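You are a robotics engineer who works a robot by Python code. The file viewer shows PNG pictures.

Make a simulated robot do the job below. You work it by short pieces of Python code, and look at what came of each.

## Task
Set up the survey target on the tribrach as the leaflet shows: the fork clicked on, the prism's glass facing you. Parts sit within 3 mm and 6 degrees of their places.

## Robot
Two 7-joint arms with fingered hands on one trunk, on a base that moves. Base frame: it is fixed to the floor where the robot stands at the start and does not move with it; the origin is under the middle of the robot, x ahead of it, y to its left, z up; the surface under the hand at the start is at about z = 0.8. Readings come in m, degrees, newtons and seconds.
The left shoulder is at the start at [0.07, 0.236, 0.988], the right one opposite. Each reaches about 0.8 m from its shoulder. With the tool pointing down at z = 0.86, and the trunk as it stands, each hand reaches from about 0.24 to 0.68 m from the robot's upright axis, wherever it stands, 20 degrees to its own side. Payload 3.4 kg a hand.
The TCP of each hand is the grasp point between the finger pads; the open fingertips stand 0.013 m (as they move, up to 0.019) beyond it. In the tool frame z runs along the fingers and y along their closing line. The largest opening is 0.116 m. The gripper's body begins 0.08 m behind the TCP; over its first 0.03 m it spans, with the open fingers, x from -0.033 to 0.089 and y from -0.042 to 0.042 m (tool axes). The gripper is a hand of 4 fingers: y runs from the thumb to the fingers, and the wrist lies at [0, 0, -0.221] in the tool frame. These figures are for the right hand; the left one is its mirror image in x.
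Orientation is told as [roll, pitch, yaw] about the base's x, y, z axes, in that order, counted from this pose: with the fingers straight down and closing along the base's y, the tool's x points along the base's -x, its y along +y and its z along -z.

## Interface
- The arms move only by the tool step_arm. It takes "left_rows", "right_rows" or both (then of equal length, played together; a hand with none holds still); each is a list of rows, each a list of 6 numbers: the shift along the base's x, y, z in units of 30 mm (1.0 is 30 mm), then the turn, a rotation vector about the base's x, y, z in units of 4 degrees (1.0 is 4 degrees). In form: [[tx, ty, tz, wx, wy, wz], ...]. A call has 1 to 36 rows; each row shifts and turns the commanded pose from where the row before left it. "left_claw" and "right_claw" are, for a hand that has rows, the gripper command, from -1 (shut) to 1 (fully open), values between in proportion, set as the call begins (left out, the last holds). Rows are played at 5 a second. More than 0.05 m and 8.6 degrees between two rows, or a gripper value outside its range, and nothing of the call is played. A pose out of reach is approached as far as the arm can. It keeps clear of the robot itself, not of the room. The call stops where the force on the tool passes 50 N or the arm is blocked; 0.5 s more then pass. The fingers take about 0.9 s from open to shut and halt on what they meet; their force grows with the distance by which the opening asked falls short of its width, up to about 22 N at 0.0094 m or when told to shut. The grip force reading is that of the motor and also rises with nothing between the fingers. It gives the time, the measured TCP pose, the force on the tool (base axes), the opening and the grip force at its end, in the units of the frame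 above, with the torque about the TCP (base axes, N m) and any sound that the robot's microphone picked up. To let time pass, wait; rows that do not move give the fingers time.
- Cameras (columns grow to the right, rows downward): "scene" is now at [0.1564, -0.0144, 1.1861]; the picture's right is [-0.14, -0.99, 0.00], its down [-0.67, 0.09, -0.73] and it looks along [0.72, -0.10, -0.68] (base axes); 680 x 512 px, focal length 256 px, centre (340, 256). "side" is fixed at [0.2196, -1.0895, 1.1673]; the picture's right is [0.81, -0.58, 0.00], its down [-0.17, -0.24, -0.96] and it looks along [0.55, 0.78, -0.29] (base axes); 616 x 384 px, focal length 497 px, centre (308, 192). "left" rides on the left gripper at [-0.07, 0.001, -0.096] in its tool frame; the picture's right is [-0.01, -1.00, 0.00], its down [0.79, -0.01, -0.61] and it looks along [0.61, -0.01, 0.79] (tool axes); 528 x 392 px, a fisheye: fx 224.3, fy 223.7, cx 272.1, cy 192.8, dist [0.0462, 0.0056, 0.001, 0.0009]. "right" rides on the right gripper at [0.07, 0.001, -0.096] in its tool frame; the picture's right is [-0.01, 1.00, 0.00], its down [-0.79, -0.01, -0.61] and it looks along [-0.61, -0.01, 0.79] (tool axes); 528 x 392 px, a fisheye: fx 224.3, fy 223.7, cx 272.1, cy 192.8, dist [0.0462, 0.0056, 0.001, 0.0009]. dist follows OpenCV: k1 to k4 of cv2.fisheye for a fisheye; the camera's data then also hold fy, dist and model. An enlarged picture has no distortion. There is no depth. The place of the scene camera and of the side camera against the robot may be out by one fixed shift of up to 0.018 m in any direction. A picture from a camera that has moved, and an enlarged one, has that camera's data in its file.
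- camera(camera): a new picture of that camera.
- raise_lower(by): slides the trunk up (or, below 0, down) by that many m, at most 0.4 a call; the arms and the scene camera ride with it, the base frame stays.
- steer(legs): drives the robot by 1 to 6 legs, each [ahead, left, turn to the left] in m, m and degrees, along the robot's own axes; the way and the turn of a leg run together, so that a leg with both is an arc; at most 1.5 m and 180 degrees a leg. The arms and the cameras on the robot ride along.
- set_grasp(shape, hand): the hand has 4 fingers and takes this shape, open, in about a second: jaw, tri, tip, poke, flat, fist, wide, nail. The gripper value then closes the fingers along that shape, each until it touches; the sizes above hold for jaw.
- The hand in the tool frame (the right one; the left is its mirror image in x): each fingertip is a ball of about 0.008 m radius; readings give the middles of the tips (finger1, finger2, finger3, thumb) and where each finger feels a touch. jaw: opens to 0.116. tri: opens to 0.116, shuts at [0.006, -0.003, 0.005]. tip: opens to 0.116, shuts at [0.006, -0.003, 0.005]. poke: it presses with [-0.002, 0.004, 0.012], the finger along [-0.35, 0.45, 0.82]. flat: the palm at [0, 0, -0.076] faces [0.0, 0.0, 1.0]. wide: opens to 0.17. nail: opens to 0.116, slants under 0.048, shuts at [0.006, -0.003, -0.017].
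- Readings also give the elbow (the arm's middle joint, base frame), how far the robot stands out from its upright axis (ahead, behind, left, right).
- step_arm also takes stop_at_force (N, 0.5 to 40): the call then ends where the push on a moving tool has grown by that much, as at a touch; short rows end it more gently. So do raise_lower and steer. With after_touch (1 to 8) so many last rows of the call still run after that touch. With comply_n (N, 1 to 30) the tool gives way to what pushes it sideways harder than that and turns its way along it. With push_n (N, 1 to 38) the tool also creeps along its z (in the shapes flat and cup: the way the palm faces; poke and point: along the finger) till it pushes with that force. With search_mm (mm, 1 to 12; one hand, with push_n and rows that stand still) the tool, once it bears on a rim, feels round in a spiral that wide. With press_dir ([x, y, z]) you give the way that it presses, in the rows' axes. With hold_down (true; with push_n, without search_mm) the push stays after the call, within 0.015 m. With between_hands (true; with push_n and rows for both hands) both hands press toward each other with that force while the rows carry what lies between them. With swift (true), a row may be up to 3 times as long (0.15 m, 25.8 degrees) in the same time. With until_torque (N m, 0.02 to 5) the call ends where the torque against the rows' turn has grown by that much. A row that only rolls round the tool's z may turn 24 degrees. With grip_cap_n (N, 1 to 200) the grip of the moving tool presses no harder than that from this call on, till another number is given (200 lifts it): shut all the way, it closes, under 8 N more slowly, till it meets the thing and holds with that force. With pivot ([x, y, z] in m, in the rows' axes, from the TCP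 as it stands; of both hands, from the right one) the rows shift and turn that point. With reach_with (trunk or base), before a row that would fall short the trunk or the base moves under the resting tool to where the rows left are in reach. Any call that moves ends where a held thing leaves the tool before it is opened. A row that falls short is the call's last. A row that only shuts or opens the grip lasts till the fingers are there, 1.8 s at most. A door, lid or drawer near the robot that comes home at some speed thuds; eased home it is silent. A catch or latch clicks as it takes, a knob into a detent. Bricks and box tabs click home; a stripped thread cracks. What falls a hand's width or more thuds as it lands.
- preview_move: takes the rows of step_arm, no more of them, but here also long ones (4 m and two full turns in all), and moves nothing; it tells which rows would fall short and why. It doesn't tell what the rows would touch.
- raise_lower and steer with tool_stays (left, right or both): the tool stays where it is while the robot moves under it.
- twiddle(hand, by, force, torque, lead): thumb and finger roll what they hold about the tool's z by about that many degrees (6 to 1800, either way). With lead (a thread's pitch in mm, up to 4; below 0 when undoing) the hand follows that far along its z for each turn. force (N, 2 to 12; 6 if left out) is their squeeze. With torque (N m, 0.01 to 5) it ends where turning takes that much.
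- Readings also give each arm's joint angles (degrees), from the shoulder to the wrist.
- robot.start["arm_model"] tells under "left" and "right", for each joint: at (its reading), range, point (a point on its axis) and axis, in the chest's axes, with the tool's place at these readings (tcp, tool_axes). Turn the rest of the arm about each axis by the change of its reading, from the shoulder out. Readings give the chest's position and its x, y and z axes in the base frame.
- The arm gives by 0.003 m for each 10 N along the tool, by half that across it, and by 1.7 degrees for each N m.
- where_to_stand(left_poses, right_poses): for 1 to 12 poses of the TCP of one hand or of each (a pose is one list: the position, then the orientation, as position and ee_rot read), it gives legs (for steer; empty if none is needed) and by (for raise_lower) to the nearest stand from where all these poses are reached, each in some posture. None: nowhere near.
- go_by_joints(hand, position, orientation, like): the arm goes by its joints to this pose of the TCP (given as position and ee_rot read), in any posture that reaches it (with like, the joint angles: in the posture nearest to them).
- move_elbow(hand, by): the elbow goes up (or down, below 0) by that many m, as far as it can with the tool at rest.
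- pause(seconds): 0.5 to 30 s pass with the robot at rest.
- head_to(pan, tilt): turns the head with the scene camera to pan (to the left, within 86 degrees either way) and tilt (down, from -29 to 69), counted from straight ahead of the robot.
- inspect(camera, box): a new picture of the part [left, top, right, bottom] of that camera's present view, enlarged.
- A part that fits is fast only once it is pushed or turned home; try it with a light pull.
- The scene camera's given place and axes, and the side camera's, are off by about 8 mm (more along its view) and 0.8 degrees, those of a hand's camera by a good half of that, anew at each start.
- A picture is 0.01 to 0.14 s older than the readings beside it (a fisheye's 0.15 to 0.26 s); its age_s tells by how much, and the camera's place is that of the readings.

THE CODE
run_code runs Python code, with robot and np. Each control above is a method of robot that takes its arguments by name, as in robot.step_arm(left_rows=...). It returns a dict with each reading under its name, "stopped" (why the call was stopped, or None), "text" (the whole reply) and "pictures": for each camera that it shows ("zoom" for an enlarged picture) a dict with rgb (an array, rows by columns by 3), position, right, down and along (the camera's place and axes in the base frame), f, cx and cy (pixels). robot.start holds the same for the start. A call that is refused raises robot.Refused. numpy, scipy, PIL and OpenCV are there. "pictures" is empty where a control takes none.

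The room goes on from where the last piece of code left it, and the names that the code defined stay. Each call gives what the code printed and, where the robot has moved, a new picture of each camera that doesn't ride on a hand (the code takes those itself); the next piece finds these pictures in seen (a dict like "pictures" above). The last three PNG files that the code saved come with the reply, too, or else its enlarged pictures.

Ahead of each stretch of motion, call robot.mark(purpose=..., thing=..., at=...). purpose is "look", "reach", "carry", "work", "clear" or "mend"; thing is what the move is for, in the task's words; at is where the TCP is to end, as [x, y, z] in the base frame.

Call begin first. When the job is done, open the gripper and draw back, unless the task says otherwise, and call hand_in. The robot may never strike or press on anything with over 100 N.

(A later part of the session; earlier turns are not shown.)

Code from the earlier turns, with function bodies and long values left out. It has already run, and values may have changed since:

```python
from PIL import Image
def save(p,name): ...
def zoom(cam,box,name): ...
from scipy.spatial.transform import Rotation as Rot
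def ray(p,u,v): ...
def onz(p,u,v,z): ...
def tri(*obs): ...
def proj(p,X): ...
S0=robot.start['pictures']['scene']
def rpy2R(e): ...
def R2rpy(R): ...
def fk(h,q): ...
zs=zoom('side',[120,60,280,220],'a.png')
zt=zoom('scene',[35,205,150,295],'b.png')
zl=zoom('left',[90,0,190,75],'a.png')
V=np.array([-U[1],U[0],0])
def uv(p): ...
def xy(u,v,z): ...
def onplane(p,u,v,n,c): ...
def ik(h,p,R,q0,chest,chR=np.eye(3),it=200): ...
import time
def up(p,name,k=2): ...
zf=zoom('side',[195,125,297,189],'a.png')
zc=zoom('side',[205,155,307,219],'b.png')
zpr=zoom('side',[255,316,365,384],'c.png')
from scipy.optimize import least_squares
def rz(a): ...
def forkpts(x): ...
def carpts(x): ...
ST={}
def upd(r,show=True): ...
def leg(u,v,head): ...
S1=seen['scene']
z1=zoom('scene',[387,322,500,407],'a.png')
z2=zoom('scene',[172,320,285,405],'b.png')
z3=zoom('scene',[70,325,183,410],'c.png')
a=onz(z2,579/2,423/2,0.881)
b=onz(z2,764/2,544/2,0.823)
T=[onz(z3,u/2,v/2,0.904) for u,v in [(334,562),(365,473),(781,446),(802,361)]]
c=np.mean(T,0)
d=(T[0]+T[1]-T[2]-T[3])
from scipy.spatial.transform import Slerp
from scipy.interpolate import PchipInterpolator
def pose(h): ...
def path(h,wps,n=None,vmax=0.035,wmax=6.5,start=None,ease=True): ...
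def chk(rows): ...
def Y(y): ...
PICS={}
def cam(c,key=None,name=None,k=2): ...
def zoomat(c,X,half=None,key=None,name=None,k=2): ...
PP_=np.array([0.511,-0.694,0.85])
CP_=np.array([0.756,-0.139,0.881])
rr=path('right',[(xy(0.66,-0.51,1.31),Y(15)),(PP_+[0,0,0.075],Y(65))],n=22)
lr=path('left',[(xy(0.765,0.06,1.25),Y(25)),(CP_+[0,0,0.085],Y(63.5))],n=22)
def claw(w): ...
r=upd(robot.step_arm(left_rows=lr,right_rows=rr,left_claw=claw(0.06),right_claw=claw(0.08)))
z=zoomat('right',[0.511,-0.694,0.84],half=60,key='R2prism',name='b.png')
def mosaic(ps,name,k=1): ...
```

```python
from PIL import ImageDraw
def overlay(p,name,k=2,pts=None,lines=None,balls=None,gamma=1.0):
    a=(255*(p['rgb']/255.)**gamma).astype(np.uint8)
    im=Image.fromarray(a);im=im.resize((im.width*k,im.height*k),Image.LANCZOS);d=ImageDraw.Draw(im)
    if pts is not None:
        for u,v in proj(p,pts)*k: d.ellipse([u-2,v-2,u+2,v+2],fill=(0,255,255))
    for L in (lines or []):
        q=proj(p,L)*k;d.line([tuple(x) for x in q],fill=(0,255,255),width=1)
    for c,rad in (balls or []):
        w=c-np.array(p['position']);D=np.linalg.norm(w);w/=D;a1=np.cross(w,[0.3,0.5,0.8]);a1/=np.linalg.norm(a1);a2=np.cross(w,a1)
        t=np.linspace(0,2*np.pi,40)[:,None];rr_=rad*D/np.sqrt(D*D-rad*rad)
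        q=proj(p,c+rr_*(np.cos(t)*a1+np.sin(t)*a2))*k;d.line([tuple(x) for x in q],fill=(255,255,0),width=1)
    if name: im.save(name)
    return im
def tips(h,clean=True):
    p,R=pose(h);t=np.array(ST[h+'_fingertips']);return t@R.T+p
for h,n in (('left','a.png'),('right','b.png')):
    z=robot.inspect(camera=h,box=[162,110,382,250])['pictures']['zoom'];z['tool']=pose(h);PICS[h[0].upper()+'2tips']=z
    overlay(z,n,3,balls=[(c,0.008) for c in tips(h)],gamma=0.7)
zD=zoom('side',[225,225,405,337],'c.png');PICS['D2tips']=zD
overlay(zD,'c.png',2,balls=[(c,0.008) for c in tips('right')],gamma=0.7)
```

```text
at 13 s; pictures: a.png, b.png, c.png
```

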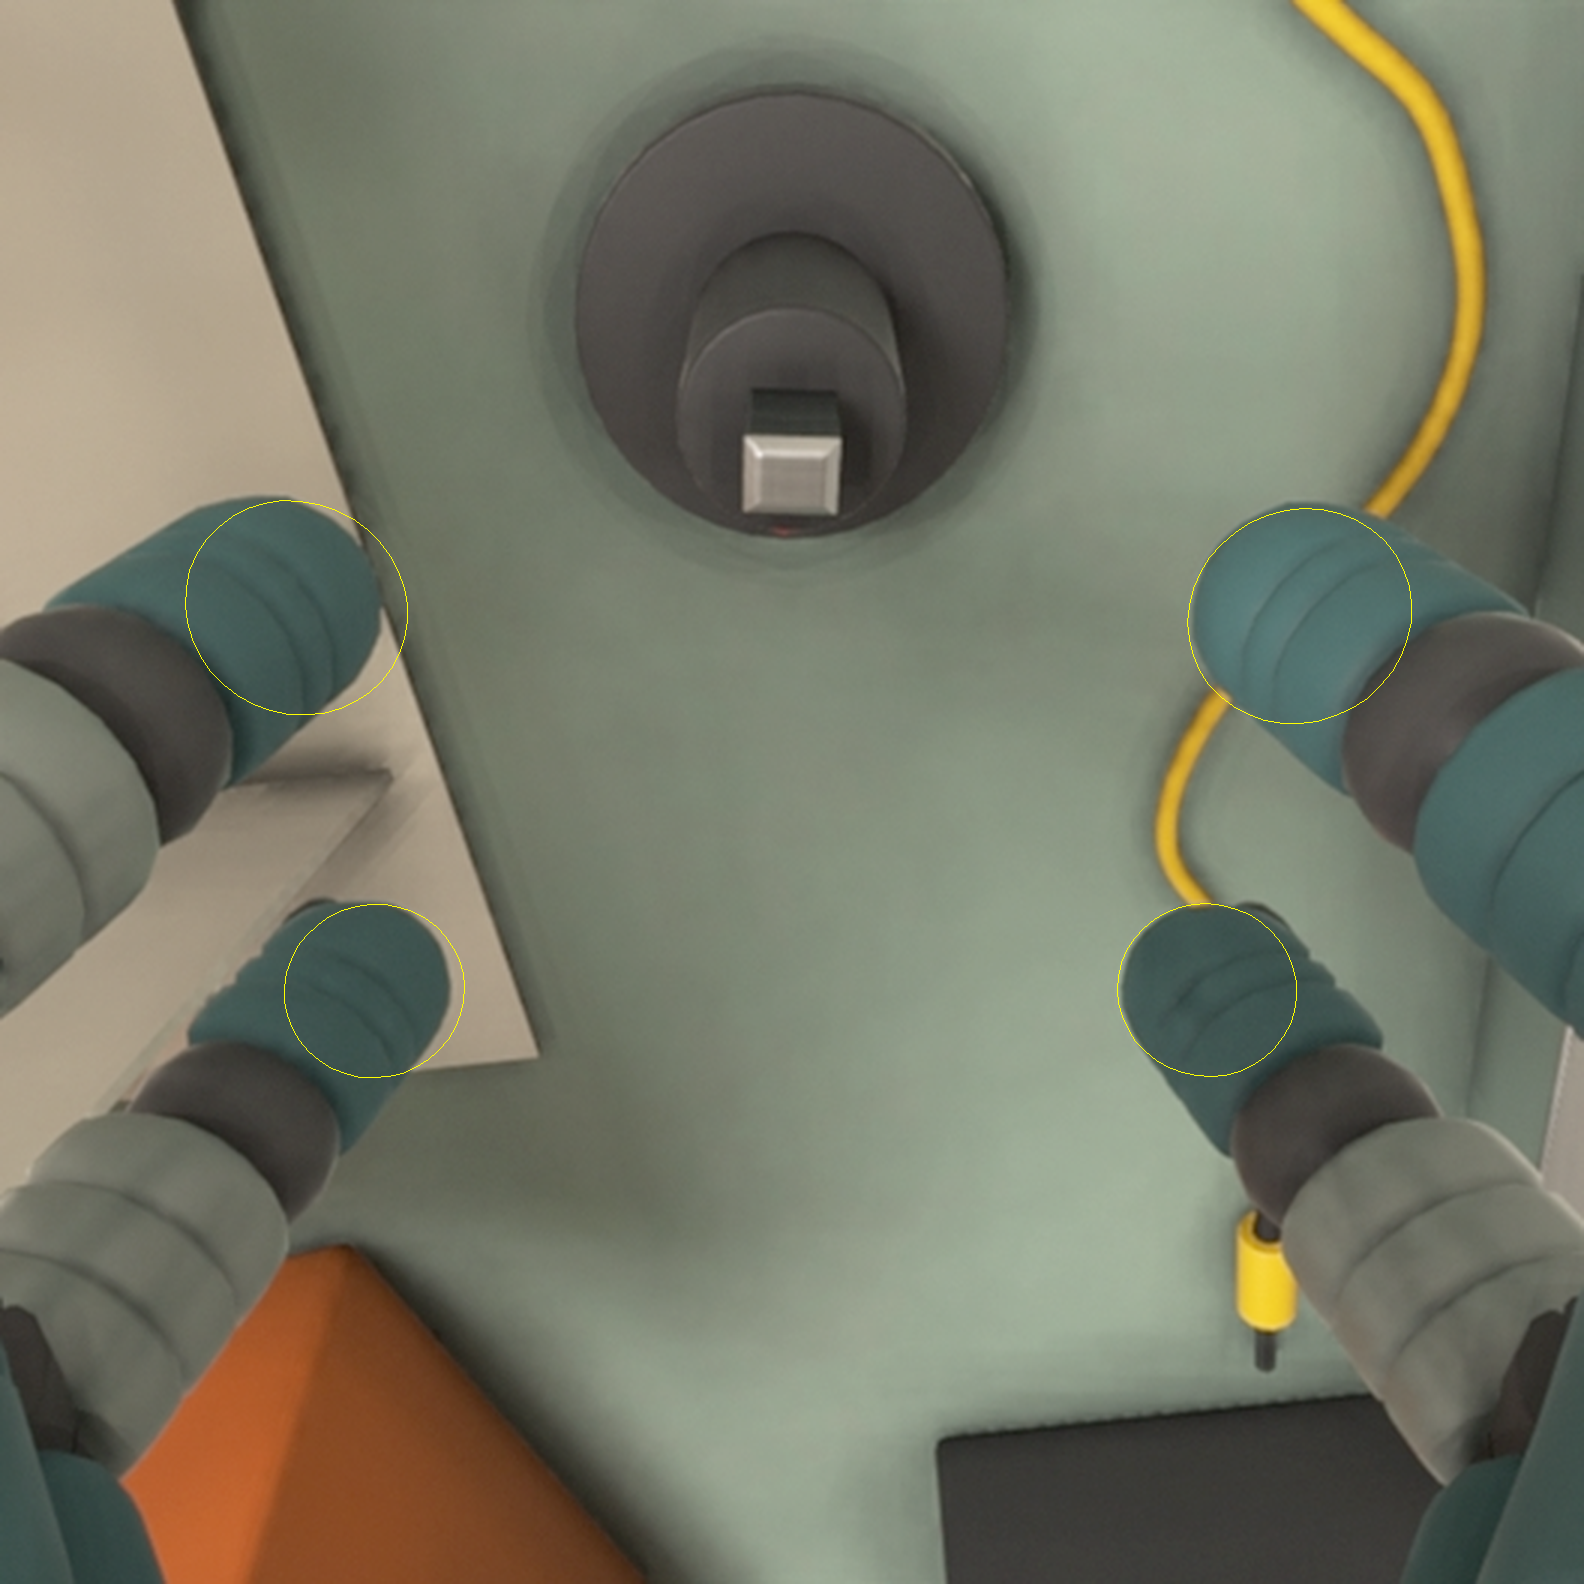

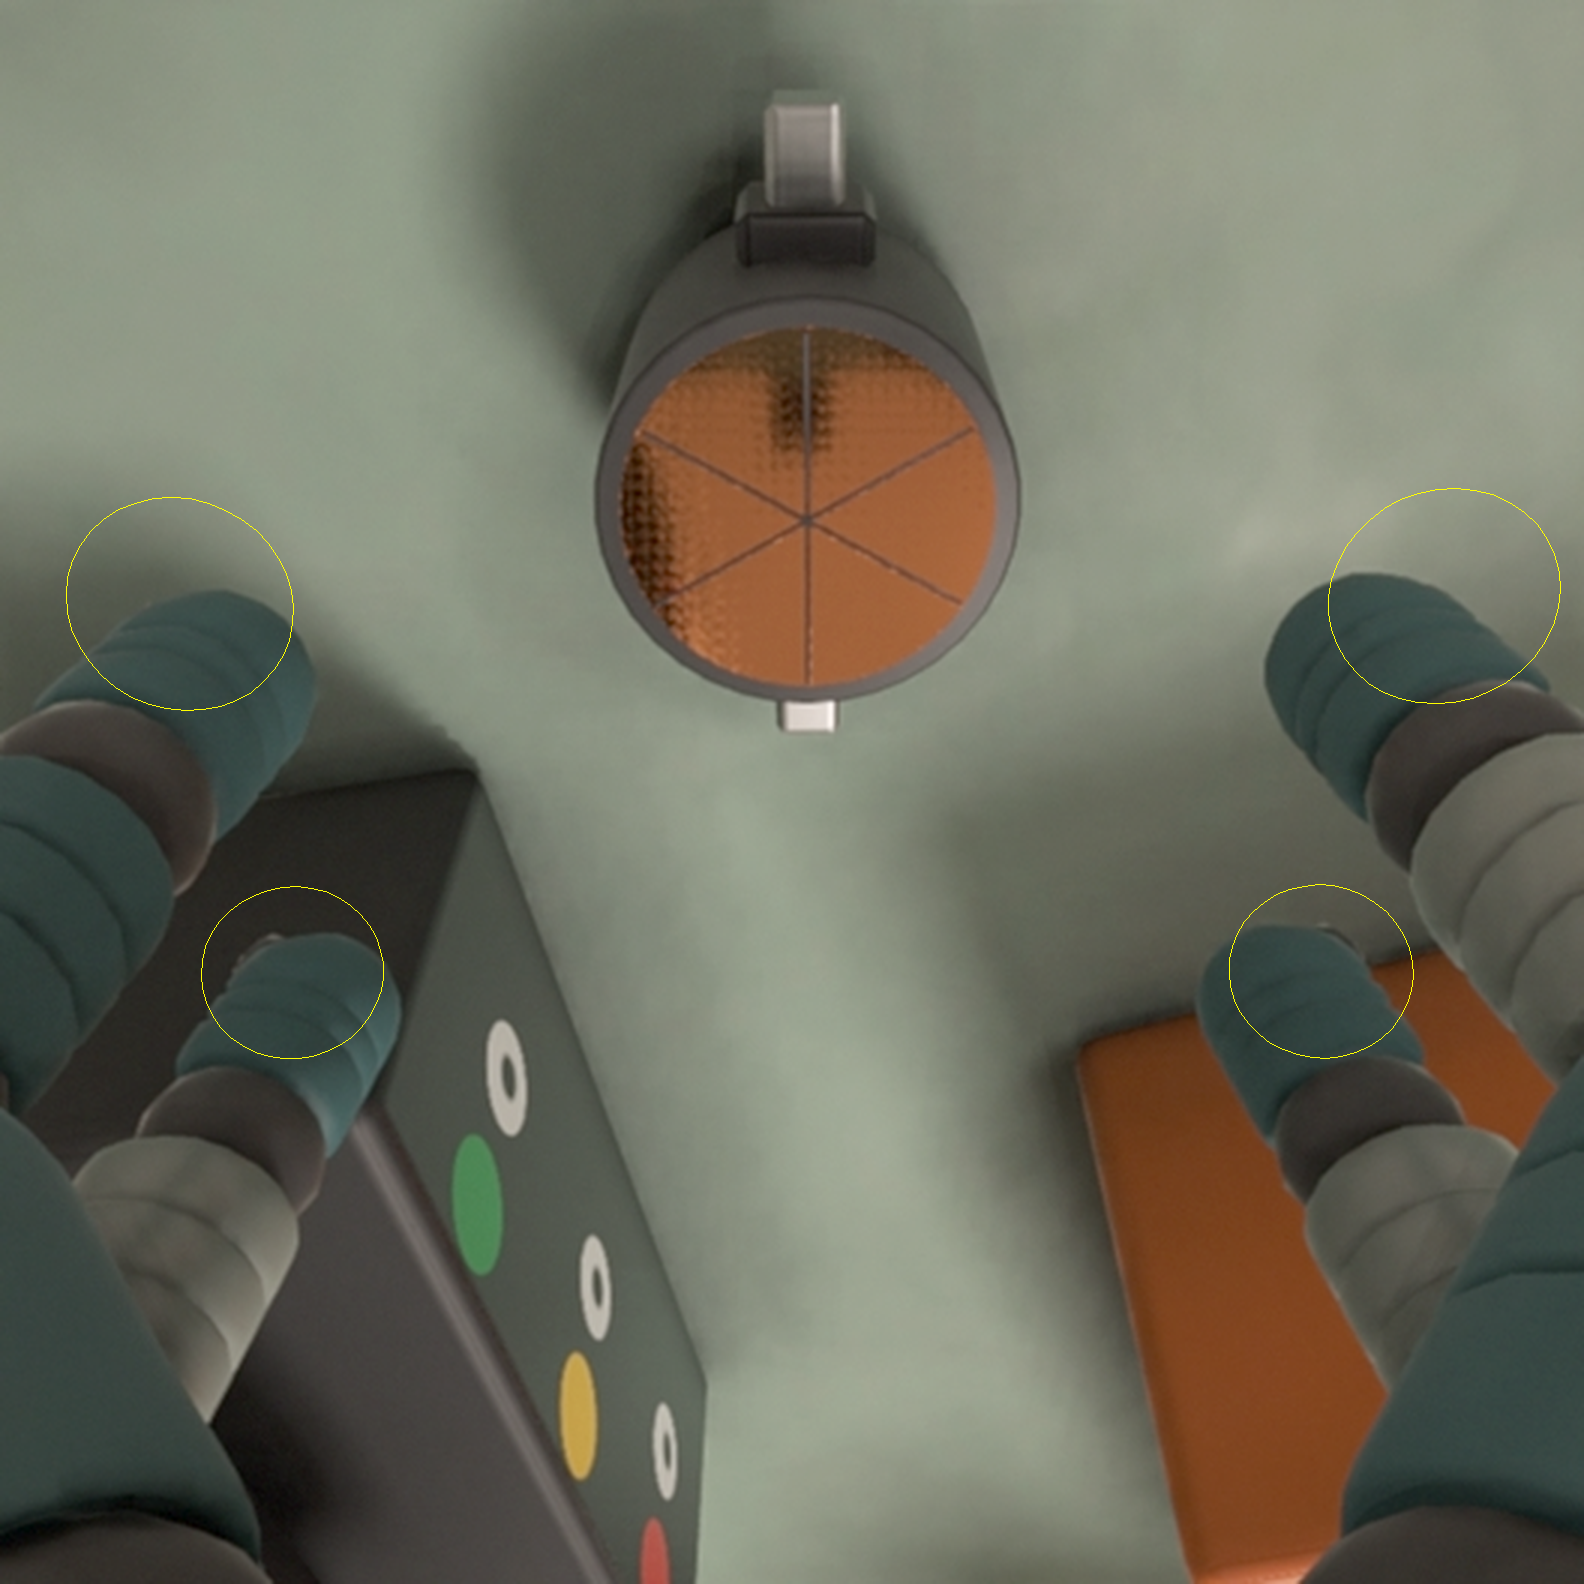

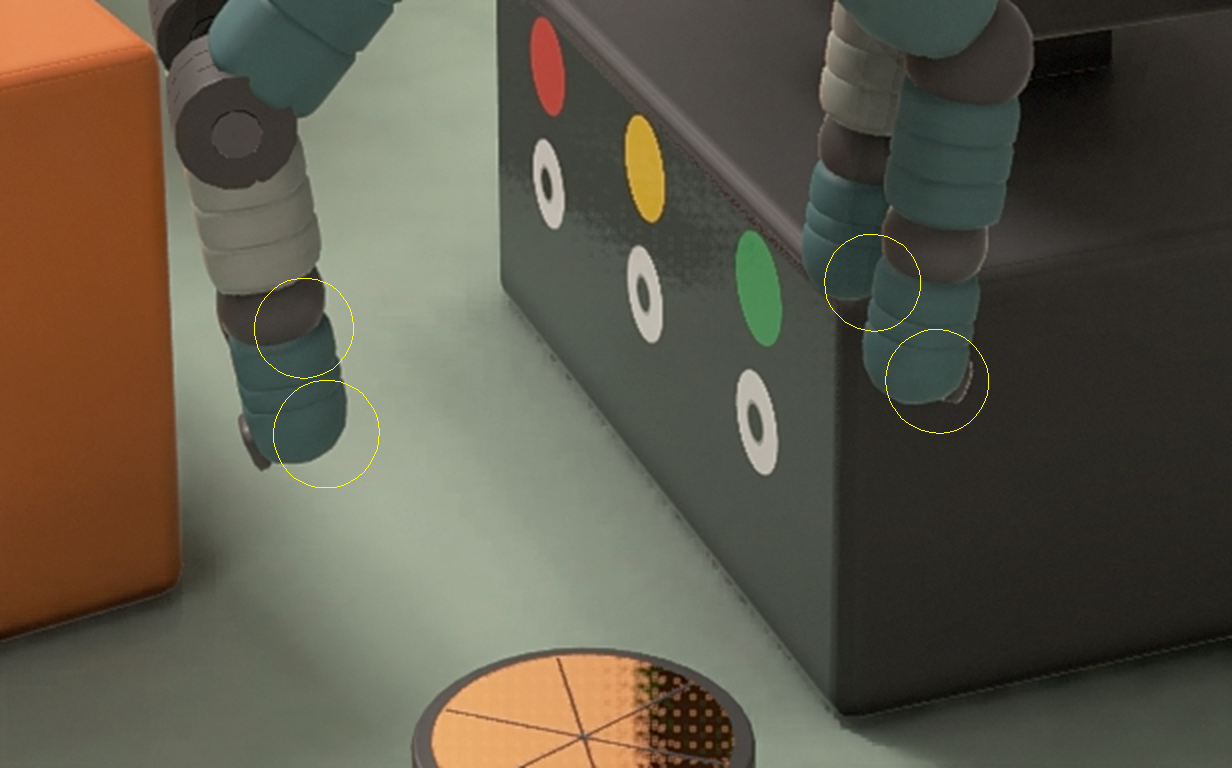

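```python
CAMS=['scene','side','left','right'];COR={c:np.zeros(6) for c in CAMS}
def fix(p,c,cor=None):
    k=COR[c] if cor is None else cor
    A=np.array([p['right'],p['down'],p['along']]).T
    u_,_,vt=np.linalg.svd(A);A=u_@vt
    A2=A@Rot.from_rotvec(k[3:]).as_matrix();q=dict(p)
    q['position']=np.array(p['position'])+A@k[:3];q['right'],q['down'],q['along']=A2.T;return q
OBS=[]
def ob(c,p,name,u,v,k=1,s=1.0): OBS.append((c,p,name,(u+0.5)/k-0.5 if False else u/k,v/k,s))
def known(h,p,t): P,R=p['tool'] if 'tool' in p else pose(h); return P+R@np.array(t)
P=PICS
for t,(u,v) in [((-0.0193,0.038,0.0048),(275,603)),((-0.0193,-0.038,0.0048),(1302,609)),((0.0193,0.038,0.0048),(362,990)),((0.0193,-0.038,0.0048),(1209,988))]: ob('left',P['L2tips'],known('left',P['L2tips'],t),u,v,3,2)
for t,(u,v) in [((0.0193,-0.0477,0.0046),(211,689)),((0.0193,0.0477,0.0046),(1373,673)),((-0.0193,-0.0477,0.0046),(316,1014)),((-0.0193,0.0477,0.0046),(1281,1006))]: ob('right',P['R2tips'],known('right',P['R2tips'],t),u,v,3,2)
for t,(u,v) in [((0.0193,0.0477,0.0046),(296,412)),((0.0193,-0.0477,0.0046),(916,352)),((-0.0193,-0.0477,0.0046),(851,252))]: ob('side',P['D2tips'],known('right',P['R2tips'],t),u,v,2,3)
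for n,L in {'pc':[('right',P['R2prism'],547,636,2),('right',P['R2tips'],808,521,3),('right',P['R1prism'],307,324,1),('scene',z1,697,479,2),('side',zpr,619,191,2),('side',P['D2tips'],584,737,2),('scene',S0,626,228,1)],
 'ps1':[('right',P['R2prism'],546,403,2),('side',zpr,665,332,2),('scene',z1,803,481,2)],
 'ps2':[('right',P['R2prism'],547,838,2),('side',zpr,577,62,2),('scene',z1,590,476,2)],
 'spig':[('left',P['L2car'],538,745,2),('left',P['L2tips'],792,480,3),('left',P['L1car'],284,295,1),('scene',z2,579,423,2),('side',zc,610,190,2)],
 'dot':[('left',P['L1car'],338,304,1),('scene',z2,764,544,2),('side',zc,625,521,2)],
 'fFL':[('left',P['L1fork'],222,294,1),('scene',z3,365,473,2),('side',zf,449,160,2)],
 'fNL':[('left',P['L1fork'],238,328,1),('scene',z3,334,562,2),('side',zf,372,169,2)],
 'fFR':[('left',P['L1fork'],339,270,1),('scene',z3,802,361,2),('side',zf,581,221,2)],
 'fNR':[('left',P['L1fork'],352,305,1),('scene',z3,781,446,2),('side',zf,501,231,2)],
 'hB':[('scene',zt,346,151,1),('left',zl,184,35,1)],'hL':[('scene',zt,195,215,1),('left',zl,156,152,1)],'hR':[('scene',zt,314,225,1),('left',zl,268,193,1)],
 'sg':[('right',P['R2tips'],507,1078,3),('side',P['D2tips'],756,422,2),('scene',z1,196,253,2)],
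 'sy':[('right',P['R2tips'],595,1288,3),('side',P['D2tips'],644,294,2)],'sr':[('right',P['R2tips'],665,1450,3),('side',P['D2tips'],548,184,2)],
 'lTL':[('scene',S0,213,106,1),('side',zs,263,44,1),('scene',S1,12,390,1)],'lTR':[('scene',S0,441,116,1),('side',zs,305,85,1),('scene',z2,1103,554,2)]}.items():
    for c,p,u,v,k in L: ob(c,p,n,u,v,k)
LM={}
def ba(verbose=True):
    names=sorted({o[2] for o in OBS if isinstance(o[2],str)})
    X0=[LM[n] if n in LM else tri(*[(o[1],o[3],o[4]) for o in OBS if isinstance(o[2],str) and o[2]==n])[0] for n in names]
    sig={'scene':[.009,.009,.012,.012,.012,.012],'side':[.009,.009,.012,.012,.012,.012],'left':[.004,.004,.006,.007,.007,.007],'right':[.004,.004,.006,.007,.007,.007]}
    def res(x,det=False):
        out=[];cs={c:x[6*i:6*i+6] for i,c in enumerate(CAMS)};X=dict(zip(names,x[24:].reshape(-1,3)));cache={}
        for c,p,n,u,v,s in OBS:
            if id(p) not in cache: cache[id(p)]=fix(p,c,cs[c])
            q=cache[id(p)];Xw=X[n] if isinstance(n,str) else n
            D=np.dot(Xw-q['position'],q['along']);sg=np.hypot(s,q['f']*np.hypot(0.0004/D,0.001))
            e=(proj(q,Xw)[0]-[u,v]);out+=list(e/sg)
            if det and np.abs(e/sg).max()>1.5: print('  res',c,n if isinstance(n,str) else 'tip',(e*D/q['f']*1000).round(1),'mm')
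        for c in CAMS: out+=list(cs[c]/sig[c])
        return np.array(out)
    s=least_squares(res,np.r_[np.concatenate([COR[c] for c in CAMS]),np.ravel(X0)],loss='soft_l1',x_scale=0.005)
    for i,c in enumerate(CAMS): COR[c]=s.x[6*i:6*i+6]
    LM.update(zip(names,s.x[24:].reshape(-1,3)))
    if verbose:
        res(s.x,True)
        for c in CAMS: print(c,(COR[c][:3]*1000).round(1),np.degrees(COR[c][3:]).round(2))
        for n in names: print(n,LM[n])
ba()
d=LM['ps2']-LM['ps1'];print('prism yaw',np.degrees(np.arctan2(d[1],d[0])));d=LM['spig']-LM['dot'];print('car yaw',np.degrees(np.arctan2(d[1],d[0])))
q=fix(P['L2car'],'left');a=onz(q,468/2,677/2,LM['spig'][2]-.002);b=onz(q,611/2,681/2,LM['spig'][2]-.002);print('spigot edge',np.degrees(np.arctan2(*(b-a)[1::-1]))+90,np.linalg.norm(b-a))
up(P['L1trib'],'a.png')
```

```text
res scene pc [-1.8 -3.6] mm
  res scene lTR [19.8  0. ] mm
scene [0.2 0.7 1.6] [-0.49  0.35  0.46]
side [ 5.9  4.9 13.8] [-0.2  -0.1   0.45]
left [0.4 0.1 3.3] [-0.14  0.03  0.15]
right [ 1.9 -4.5 -8.2] [ 0.01 -0.36  0.14]
dot [ 0.7418 -0.1688  0.8204]
fFL [0.8354 0.1246 0.8981]
fFR [0.827  0.0449 0.8979]
fNL [0.8167 0.1264 0.8978]
fNR [0.8085 0.0469 0.8973]
hB [0.6534 0.4335 0.854 ]
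hL [0.6215 0.4658 0.8541]
hR [0.6097 0.422  0.8538]
lTL [0.7119 0.1375 1.0635]
lTR [ 0.5825 -0.2646  1.0639]
pc [ 0.508  -0.6952  0.8479]
ps1 [ 0.4981 -0.7165  0.8478]
ps2 [ 0.5183 -0.6737  0.8478]
sg [ 0.6002 -0.6239  0.8448]
spig [ 0.7542 -0.1457  0.8764]
sr [ 0.6313 -0.51    0.8452]
sy [ 0.6169 -0.5653  0.8439]
prism yaw 64.77497462501627
car yaw 61.87904683630195
spigot edge 62.4500514817231 0.012428629307347155
at 13 s; pictures: a.png
```

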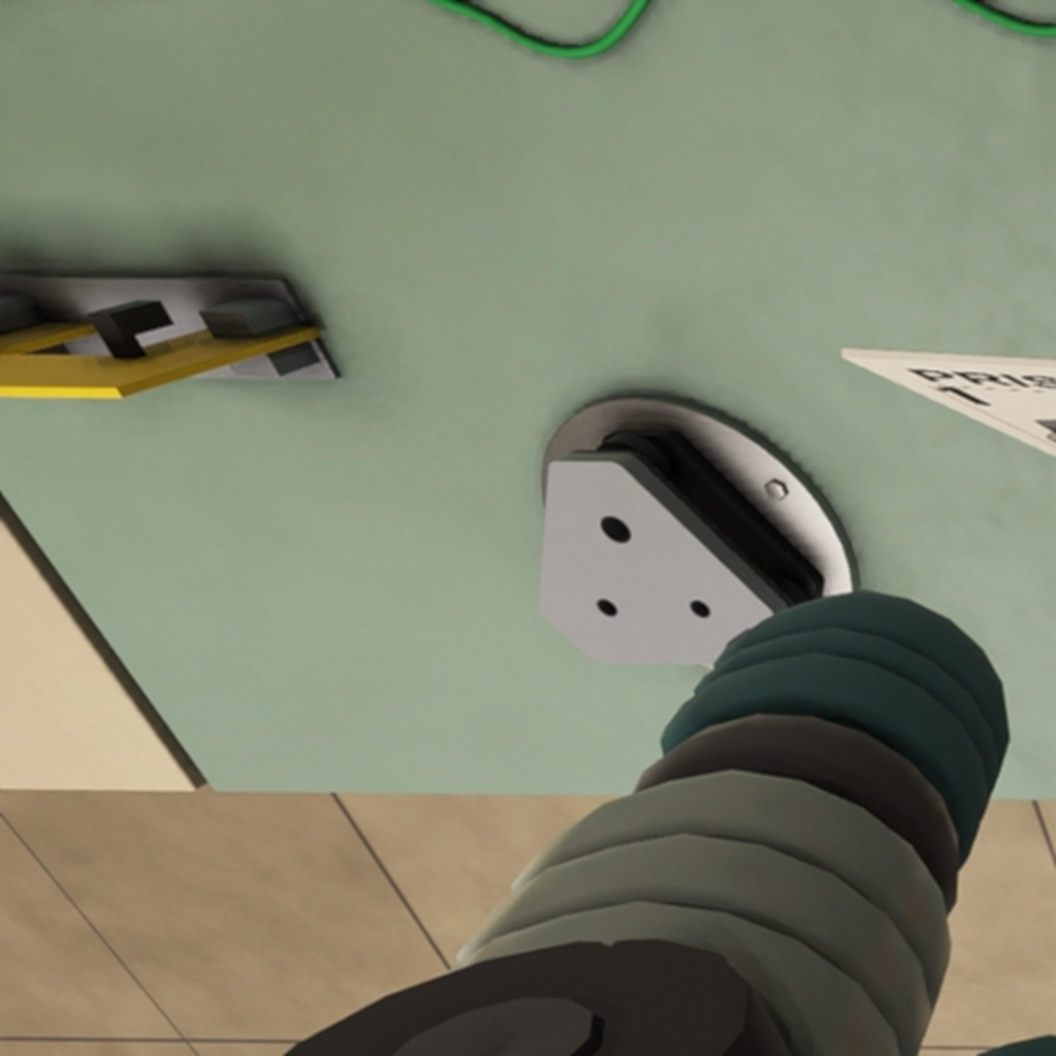

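```python
OBS=[o for o in OBS if not(isinstance(o[2],str) and o[2]=='lTR' and o[1] is S0)]
for n,(u,v) in {'hB':(615,529),'hL':(607,607),'hR':(700,609)}.items(): ob('left',P['L1trib'],n,u,v,2)
ob('left',P['L1trib'],'lTL',842,351,2)
ba(False);print(LM['pc'],LM['spig'],LM['hB'],LM['hL'],LM['hR'])
gR=np.array([*LM['pc'][:2],LM['pc'][2]-0.005]);gL=np.array([*LM['spig'][:2],0.841])
rr=path('right',[(gR+[0,0,0.04],Y(64.8)),(gR,Y(64.8))],n=8);lr=path('left',[(gL+[0,0,0.06],Y(62.3)),(gL,Y(62.3))],n=8);chk(rr);chk(lr)
print(robot.preview_move(left_rows=lr,right_rows=rr)['text'])
robot.mark(purpose='reach',thing='prism and carrier',at=gR.tolist())
r=upd(robot.step_arm(left_rows=lr,right_rows=rr))
z=robot.inspect(camera='left',box=[162,110,382,250])['pictures']['zoom'];z['tool']=pose('left');P['L3']=z
overlay(fix(z,'left'),'a.png',2,balls=[(c,0.008) for c in tips('left')],pts=[LM['spig']],gamma=0.7)
z=robot.inspect(camera='right',box=[162,110,382,250])['pictures']['zoom'];z['tool']=pose('right');P['R3']=z
overlay(fix(z,'right'),'b.png',2,balls=[(c,0.008) for c in tips('right')],pts=[LM['pc'],LM['ps1'],LM['ps2']],gamma=0.7)
z=zoom('side',[240,296,380,384],'c.png');P['D3']=z
overlay(fix(z,'side'),'c.png',2,balls=[(c,0.008) for c in tips('right')],gamma=0.7)
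```

```text
[ 0.508  -0.6951  0.8478] [ 0.7544 -0.1451  0.8784] [0.6533 0.4312 0.857 ] [0.6218 0.4635 0.8571] [0.6098 0.4198 0.8571]
8 rows; max step 0.012717632938450777 0.10196020001953567
8 rows; max step 0.019500152971835483 0.4214716329983638
every row is in reach
left fingertips at the last pose, as now bent (base frame): [[0.728, -0.109, 0.836], [0.711, -0.143, 0.836], [0.778, -0.178, 0.836], [0.796, -0.145, 0.837]]
right fingertips at the last pose, as now bent (base frame): [[0.457, -0.692, 0.841], [0.473, -0.657, 0.841], [0.56, -0.698, 0.84], [0.544, -0.733, 0.841]]
stopped: None t 15.4
left [0.7544, -0.1419, 0.8414] uv [0.7651 0.0622 0.8414] [0.1, 0.1, 62.3] F [-0.5, -0.2, -0.2] T [0.0, 0.01, 0.05] open 0.0596 0.0 q [76.6, 32.5, -123.5, 65.7, -83.4, 48.3, 21.6] elb [0.5562 0.1651 1.2667]
right [0.5082, -0.6945, 0.8455] uv [ 0.6734 -0.5358  0.8455] [0.2, -0.2, 64.8] F [0.0, 0.2, -0.3] T [-0.01, 0.0, -0.02] open 0.0787 0.1 q [77.4, 57.1, -123.9, 90.0, -99.4, 45.9, 49.1] elb [ 0.4886 -0.6507  1.2841]
base [0.1919, -0.2559, -15.1] [ 0.2526 -0.1962] chest [0.1975, -0.2589, 1.3359]
  > left joints allow a turn about the tool's z of: [190.0, -150.0]
  > right joints allow a turn about the tool's z of: [120.0, -220.0]
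at 15 s; pictures: scene, side, a.png, b.png, c.png
```

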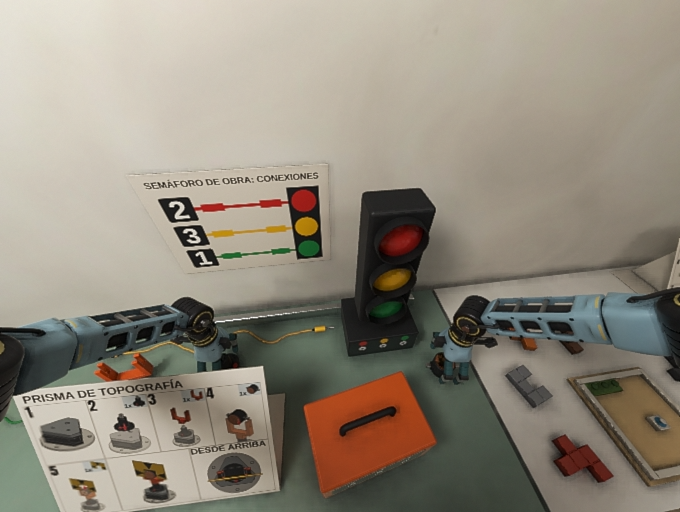

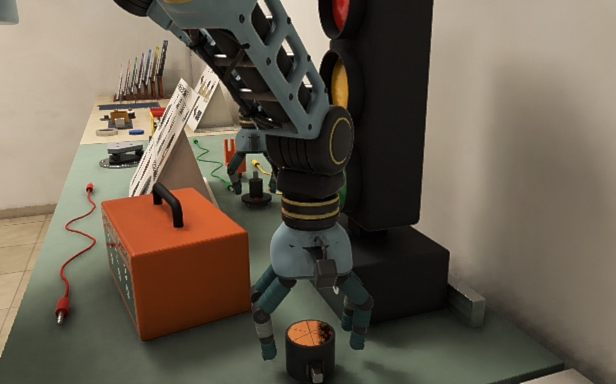

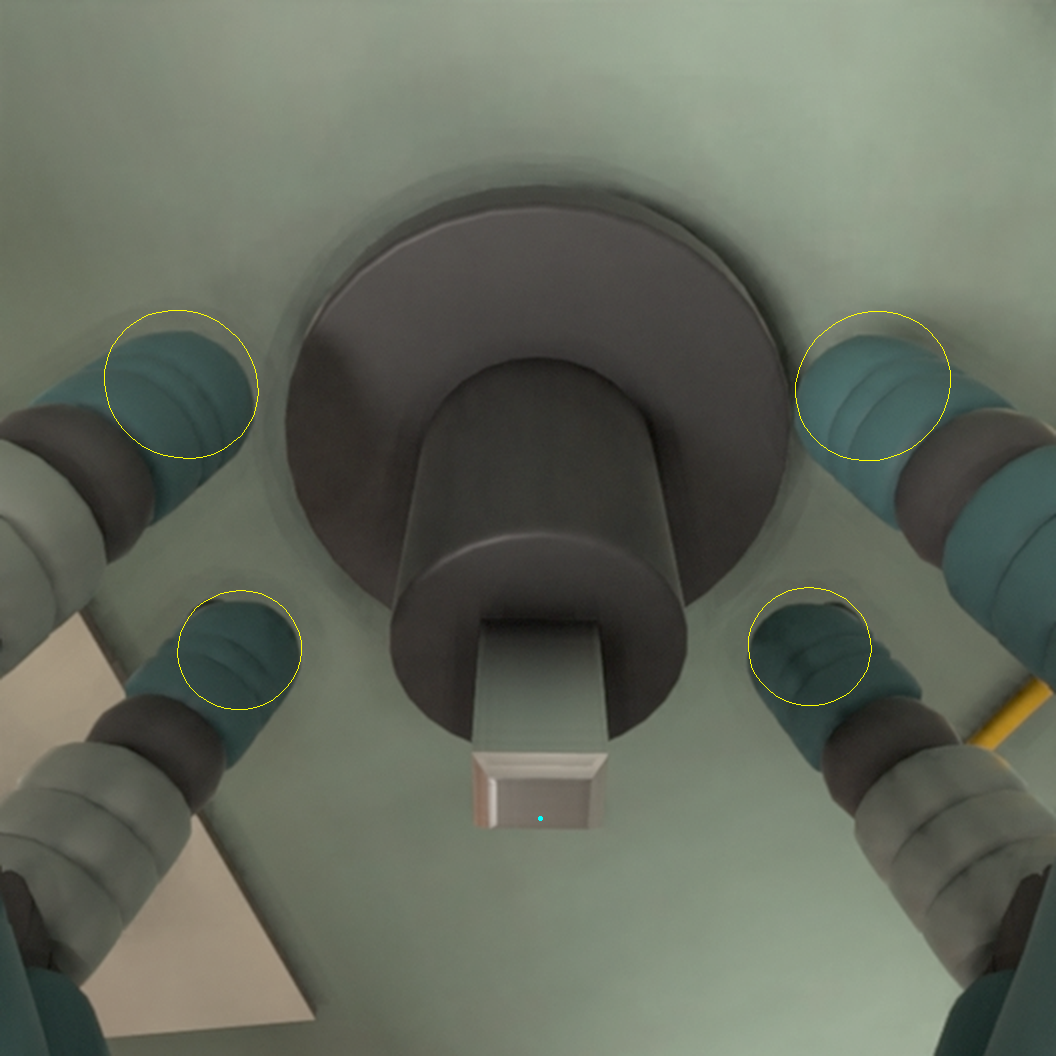

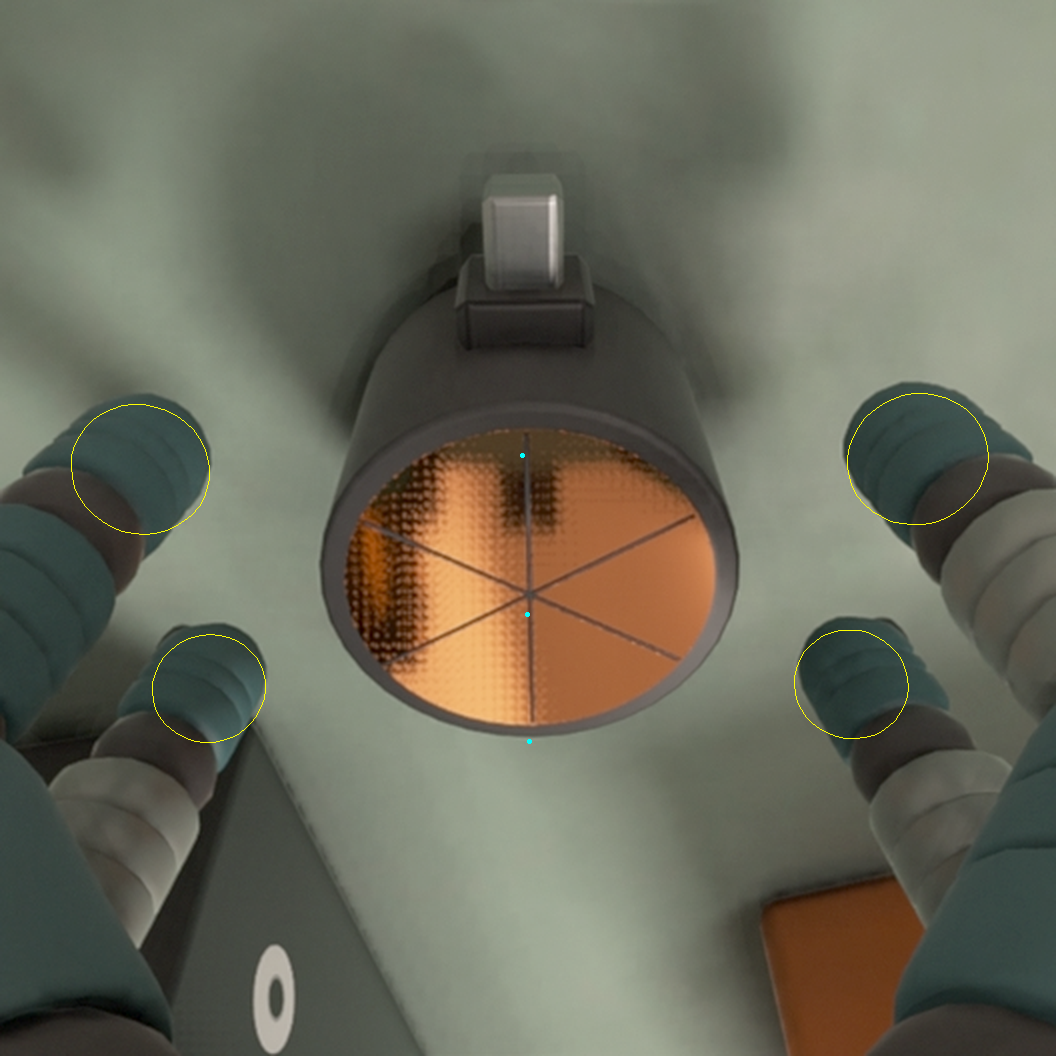

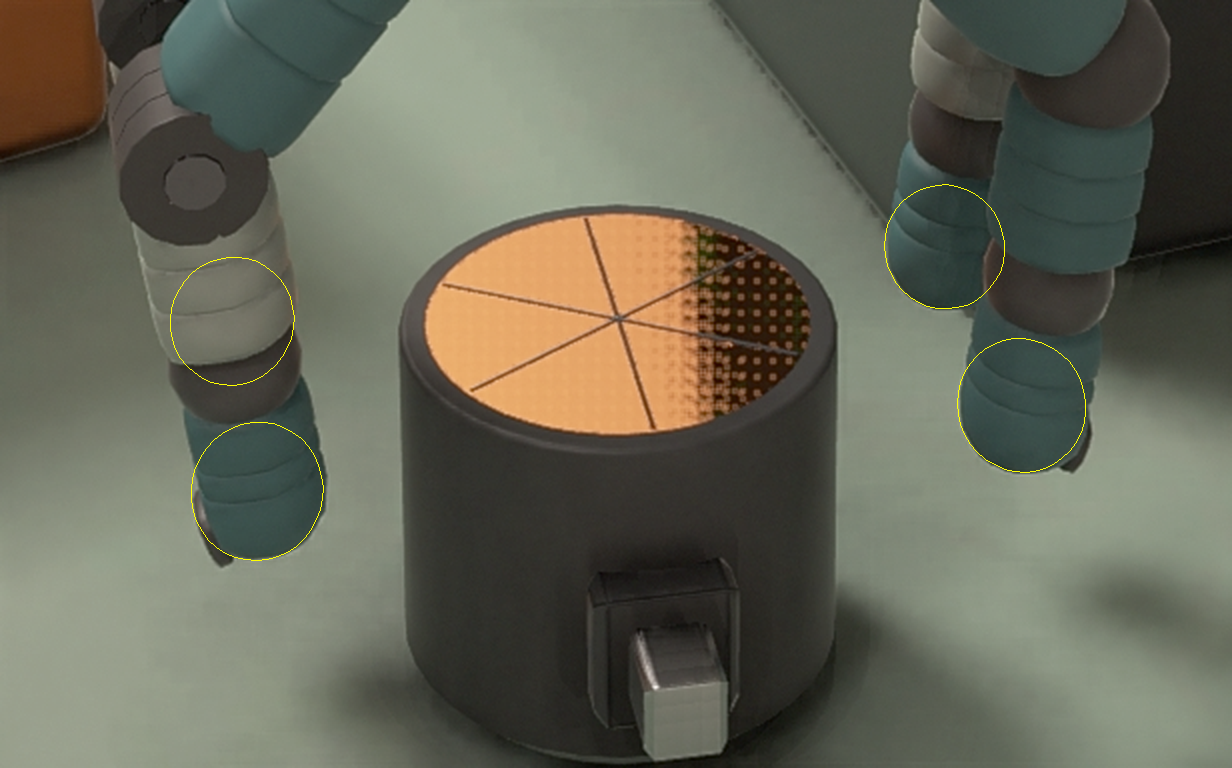

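```python
for k in ['L1','L2','L2tips','L3','R1','R2','R2tips','R3']:
    p=P[k];t,R=p['tool'];print(k,R.T@(p['position']-t),R.T@p['along'],R.T@p['right'])
r=robot.camera(camera='left');print(r.keys());print(r['text'])
r=robot.preview_move(left_rows=[[0]*6],right_rows=[[0]*6]);print(r.keys(),r['text'])
for h in ('left','right'):
    t,R,_,_=fk(h,ST[h+'_joint angles']);A=np.array(ST['chest axes']).T;print(h,A@t+ST['chest position'],ST[h+'_position'])
```

```text
L1 [-0.0693 -0.0004 -0.0958] [ 0.607  -0.0061  0.7946] [-0.0106 -1.      0.0004]
L2 [-0.0694  0.0007 -0.0951] [ 0.6071 -0.005   0.7945] [-0.0089 -1.      0.0004]
L2tips [-0.0694  0.0007 -0.0951] [ 0.6071 -0.005   0.7945] [-0.0089 -1.      0.0004]
L3 [-0.0684  0.0009 -0.0963] [ 0.6071 -0.0064  0.7947] [-0.0099 -0.9999 -0.0005]
R1 [ 0.0693  0.0017 -0.0959] [-0.6071 -0.0062  0.7945] [-0.0089  0.9999  0.0011]
R2 [ 0.0689 -0.0005 -0.0966] [-0.6088 -0.0062  0.7934] [-0.0086  1.      0.0012]
R2tips [ 0.0689 -0.0005 -0.0966] [-0.6088 -0.0062  0.7934] [-0.0086  1.      0.0012]
R3 [ 0.0701 -0.0003 -0.0965] [-0.6044 -0.0066  0.7966] [-0.0116  0.9999 -0.0006]
dict_keys(['stopped', 'text', 'taken', 'pictures'])
taken
dict_keys(['stopped', 'text', 'every row is in reach', 'left fingertips at the last pose, as now bent (base frame)', 'right fingertips at the last pose, as now bent (base frame)', 'pictures']) every row is in reach
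left fingertips at the last pose, as now bent (base frame): [[0.728, -0.109, 0.836], [0.711, -0.143, 0.836], [0.778, -0.178, 0.836], [0.796, -0.145, 0.837]]
right fingertips at the last pose, as now bent (base frame): [[0.457, -0.692, 0.841], [0.473, -0.657, 0.841], [0.56, -0.698, 0.84], [0.544, -0.733, 0.841]]
left [ 0.7531 -0.1417  0.8435] [0.7544, -0.1419, 0.8414]
right [ 0.5074 -0.6942  0.8473] [0.5082, -0.6945, 0.8455]
at 15 s; pictures: scene, side
```

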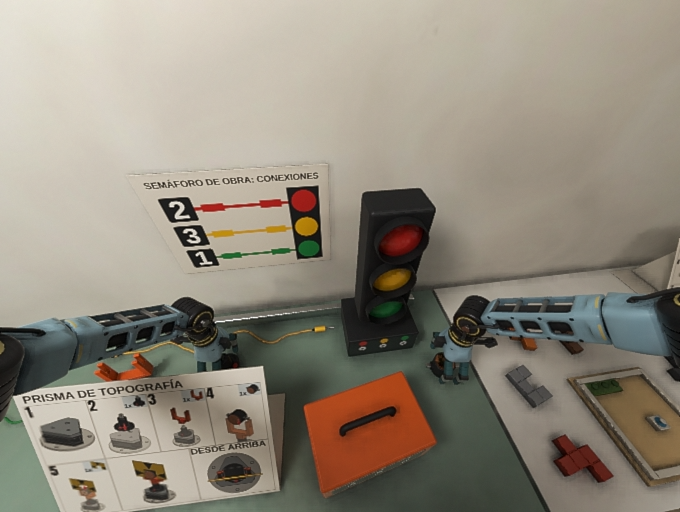

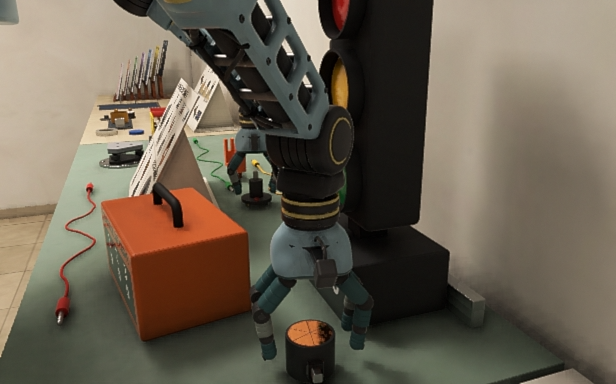

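```python
def orth(A): u_,_,vt=np.linalg.svd(A);return u_@vt
MOUNT={'left':(np.array([-0.0695,0.0006,-0.0958]),orth(np.array([[-0.0098,-1,0],np.cross([0.607,-0.006,0.7946],[-0.0098,-1,0]),[0.607,-0.006,0.7946]]).T)),
       'right':(np.array([0.0695,0.0006,-0.0960]),orth(np.array([[-0.0098,1,0],np.cross([-0.607,-0.006,0.7946],[-0.0098,1,0]),[-0.607,-0.006,0.7946]]).T))}
def axes(p): return orth(np.array([p['right'],p['down'],p['along']]).T)
def toolpose(p,h):
    """mean of the TCP reading and what the camera's given place implies"""
    m,A=MOUNT[h];R2=axes(p)@A.T
    if 'tool' in p:
        t1,R1=p['tool'];R=orth(R1+R2);return (t1+np.array(p['position'])-R@m)/2,R
    return np.array(p['position'])-R2@m,R2
def toolcam(p,h,cor=None):
    m,A=MOUNT[h];q=dict(p);q['position']=m;q['right'],q['down'],q['along']=A.T;return fix(q,h,cor)
def place(q,t,R):
    q=dict(q);q['position']=t+R@q['position']
    for k in('right','down','along'): q[k]=R@q[k]
    return q
def skey(c,p): return (c,)+tuple(np.round(p['position'],4)) if c!='side' else None
STE={}
def wcam(p,c,cor=None,e=None):
    if e is None: e=STE.get(skey(c,p),np.zeros(6))
    if c in MOUNT:
        t,R=toolpose(p,c);return place(toolcam(p,c,cor),t+e[:3],Rot.from_rotvec(e[3:]).as_matrix()@R)
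    return fix(fix(p,c,cor),c,e)
# tips: ('tip',hand,picture of that hand at the time, point in tool frame)
OBS=[o for o in OBS if isinstance(o[2],str)]
for t,(u,v) in [((-0.0193,0.038,0.0048),(275,603)),((-0.0193,-0.038,0.0048),(1302,609)),((0.0193,0.038,0.0048),(362,990)),((0.0193,-0.038,0.0048),(1209,988))]: ob('left',P['L2tips'],('left',P['L2tips'],np.array(t)),u,v,3,1.5)
for t,(u,v) in [((0.0193,-0.0477,0.0046),(211,689)),((0.0193,0.0477,0.0046),(1373,673)),((-0.0193,-0.0477,0.0046),(316,1014)),((-0.0193,0.0477,0.0046),(1281,1006))]: ob('right',P['R2tips'],('right',P['R2tips'],np.array(t)),u,v,3,1.5)
for t,(u,v) in [((0.0193,0.0477,0.0046),(296,412)),((0.0193,-0.0477,0.0046),(916,352)),((-0.0193,-0.0477,0.0046),(851,252))]: ob('side',P['D2tips'],('right',P['R2tips'],np.array(t)),u,v,2,2)
for t,(u,v) in [((0.0193,0.0477,0.0046),(260,494)),((0.0193,-0.0477,0.0046),(1023,408)),((-0.0193,-0.0477,0.0046),(948,249))]: ob('side',P['D3'],('right',P['R3'],np.array(t)),u,v,2,2)
for n,(u,v) in {'pc':(530,594),'ps1':(527,433),'ps2':(533,721),'sg':(274,998)}.items(): ob('right',P['R3'],n,u,v,2)
ob('left',P['L3'],'spig',539,805,2)
ob('left',P['L3'],'spA',472,752,2);ob('left',P['L3'],'spB',608,754,2);ob('left',P['L2car'],'spA',468,677,2);ob('left',P['L2car'],'spB',611,681,2)
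ob('left',P['L3'],'stand',315,1019,2);ob('left',P['L2tips'],'stand',540,1057,3)
ob('left',P['L1fork'],'standL',876-528,420,1);ob('side',zf,'standL',132,629,2,2)
from scipy.sparse import lil_matrix
def ba(verbose=True,show=None):
    names=sorted({o[2] for o in OBS if isinstance(o[2],str)})
    X0=[LM[n] if n in LM else tri(*[(wcam(o[1],o[0]),o[3],o[4]) for o in OBS if isinstance(o[2],str) and o[2]==n])[0] for n in names]
    sts=sorted({skey(o[0],o[1]) for o in OBS if o[0]!='side'}|{skey(o[2][0],o[2][1]) for o in OBS if not isinstance(o[2],str)})
    sig={'scene':[.009,.009,.012,.012,.012,.012],'side':[.009,.009,.012,.012,.012,.012],'left':[.004,.004,.006,.007,.007,.007],'right':[.004,.004,.006,.007,.007,.007]}
    ss=np.array([.0006]*3+[.0012]*3);n1=24+6*len(sts)
    def res(x,det=False):
        out=[];cs={c:x[6*i:6*i+6] for i,c in enumerate(CAMS)};E=dict(zip(sts,x[24:n1].reshape(-1,6)));E[None]=np.zeros(6);X=dict(zip(names,x[n1:].reshape(-1,3)));cache={}
        for c,p,n,u,v,s in OBS:
            if id(p) not in cache: cache[id(p)]=wcam(p,c,cs[c],E[skey(c,p)])
            q=cache[id(p)]
            if isinstance(n,str): Xw=X[n]
            else:
                t,R=toolpose(n[1],n[0]);e=E[skey(n[0],n[1])];Xw=t+e[:3]+Rot.from_rotvec(e[3:]).as_matrix()@R@n[2]
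            D=np.dot(Xw-q['position'],q['along']);sg=np.hypot(s,q['f']*0.0002/D)
            e=(proj(q,Xw)[0]-[u,v]);out+=list(e/sg)
            if det and np.abs(e/sg).max()>2: print('  res',c,n if isinstance(n,str) else 'tip',(e*D/q['f']*1000).round(1),'mm')
        for c in CAMS: out+=list(cs[c]/sig[c])
        for k in sts: out+=list(E[k]/ss)
        return np.array(out)
    s=least_squares(res,np.r_[np.concatenate([COR[c] for c in CAMS]),np.concatenate([STE.get(k,np.zeros(6)) for k in sts]),np.ravel(X0)],loss='soft_l1',f_scale=1.5,x_scale=0.003,max_nfev=15)
    for i,c in enumerate(CAMS): COR[c]=s.x[6*i:6*i+6]
    STE.update(zip(sts,s.x[24:n1].reshape(-1,6)));LM.update(zip(names,s.x[n1:].reshape(-1,3)))
    if verbose:
        res(s.x,True)
        for c in CAMS: print(c,(COR[c][:3]*1000).round(1),np.degrees(COR[c][3:]).round(2))
        for n in (show or names): print(n,LM[n])
def tp(p,h):
    t,R=toolpose(p,h);e=STE.get(skey(h,p),np.zeros(6));return t+e[:3],Rot.from_rotvec(e[3:]).as_matrix()@R
t0=time.time();ba();print(time.time()-t0)
t,R=tp(P['R3'],'right');print('R tcp',t,'prism in tool',R.T@(LM['pc']-t),R.T@(LM['ps1']-LM['ps2']))
t,R=tp(P['L3'],'left');print('L tcp',t,'spig in tool',R.T@(LM['spig']-t),R.T@(LM['spA']-LM['spB']))
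```

```text
res right tip [ 0.6 -1. ] mm
  res right tip [-0.4 -1. ] mm
  res side tip [-0.4 -1.4] mm
scene [-1.7 -1.2  1.8] [-0.58  0.44  0.38]
side [ 7.2  3.8 13.2] [-0.28 -0.17  0.56]
left [ 0.6 -0.5  4. ] [-0.24 -0.15  0.28]
right [ 0.5 -2.9 -8.8] [ 0.03 -0.24  0.23]
dot [ 0.7418 -0.1681  0.8201]
fFL [0.8364 0.1256 0.8971]
fFR [0.8275 0.0456 0.8972]
fNL [0.8178 0.1274 0.8969]
fNR [0.8089 0.0475 0.8969]
hB [0.6522 0.4317 0.8555]
hL [0.6206 0.4641 0.8555]
hR [0.6087 0.4203 0.8555]
lTL [0.7121 0.1388 1.0636]
lTR [ 0.583  -0.2641  1.0645]
pc [ 0.5084 -0.6954  0.8479]
ps1 [ 0.4984 -0.7167  0.8478]
ps2 [ 0.5186 -0.6738  0.8476]
sg [ 0.6007 -0.6239  0.8442]
spA [ 0.7511 -0.1378  0.8742]
spB [ 0.7621 -0.1435  0.8744]
spig [ 0.7542 -0.1452  0.8761]
sr [ 0.6329 -0.5083  0.8439]
stand [ 0.6188 -0.2785  0.7994]
standL [0.7511 0.1253 0.8011]
sy [ 0.618  -0.5645  0.8431]
10.359714031219482
R tcp [ 0.5089 -0.6947  0.846 ] prism in tool [ 0.0009  0.0002 -0.0018] [ 0.0475 -0.     -0.0003]
L tcp [ 0.754  -0.1426  0.8419] spig in tool [ 0.0023 -0.0014 -0.0342] [0.0001 0.0124 0.0003]
at 15 s; pictures: none, as the robot has not moved
```

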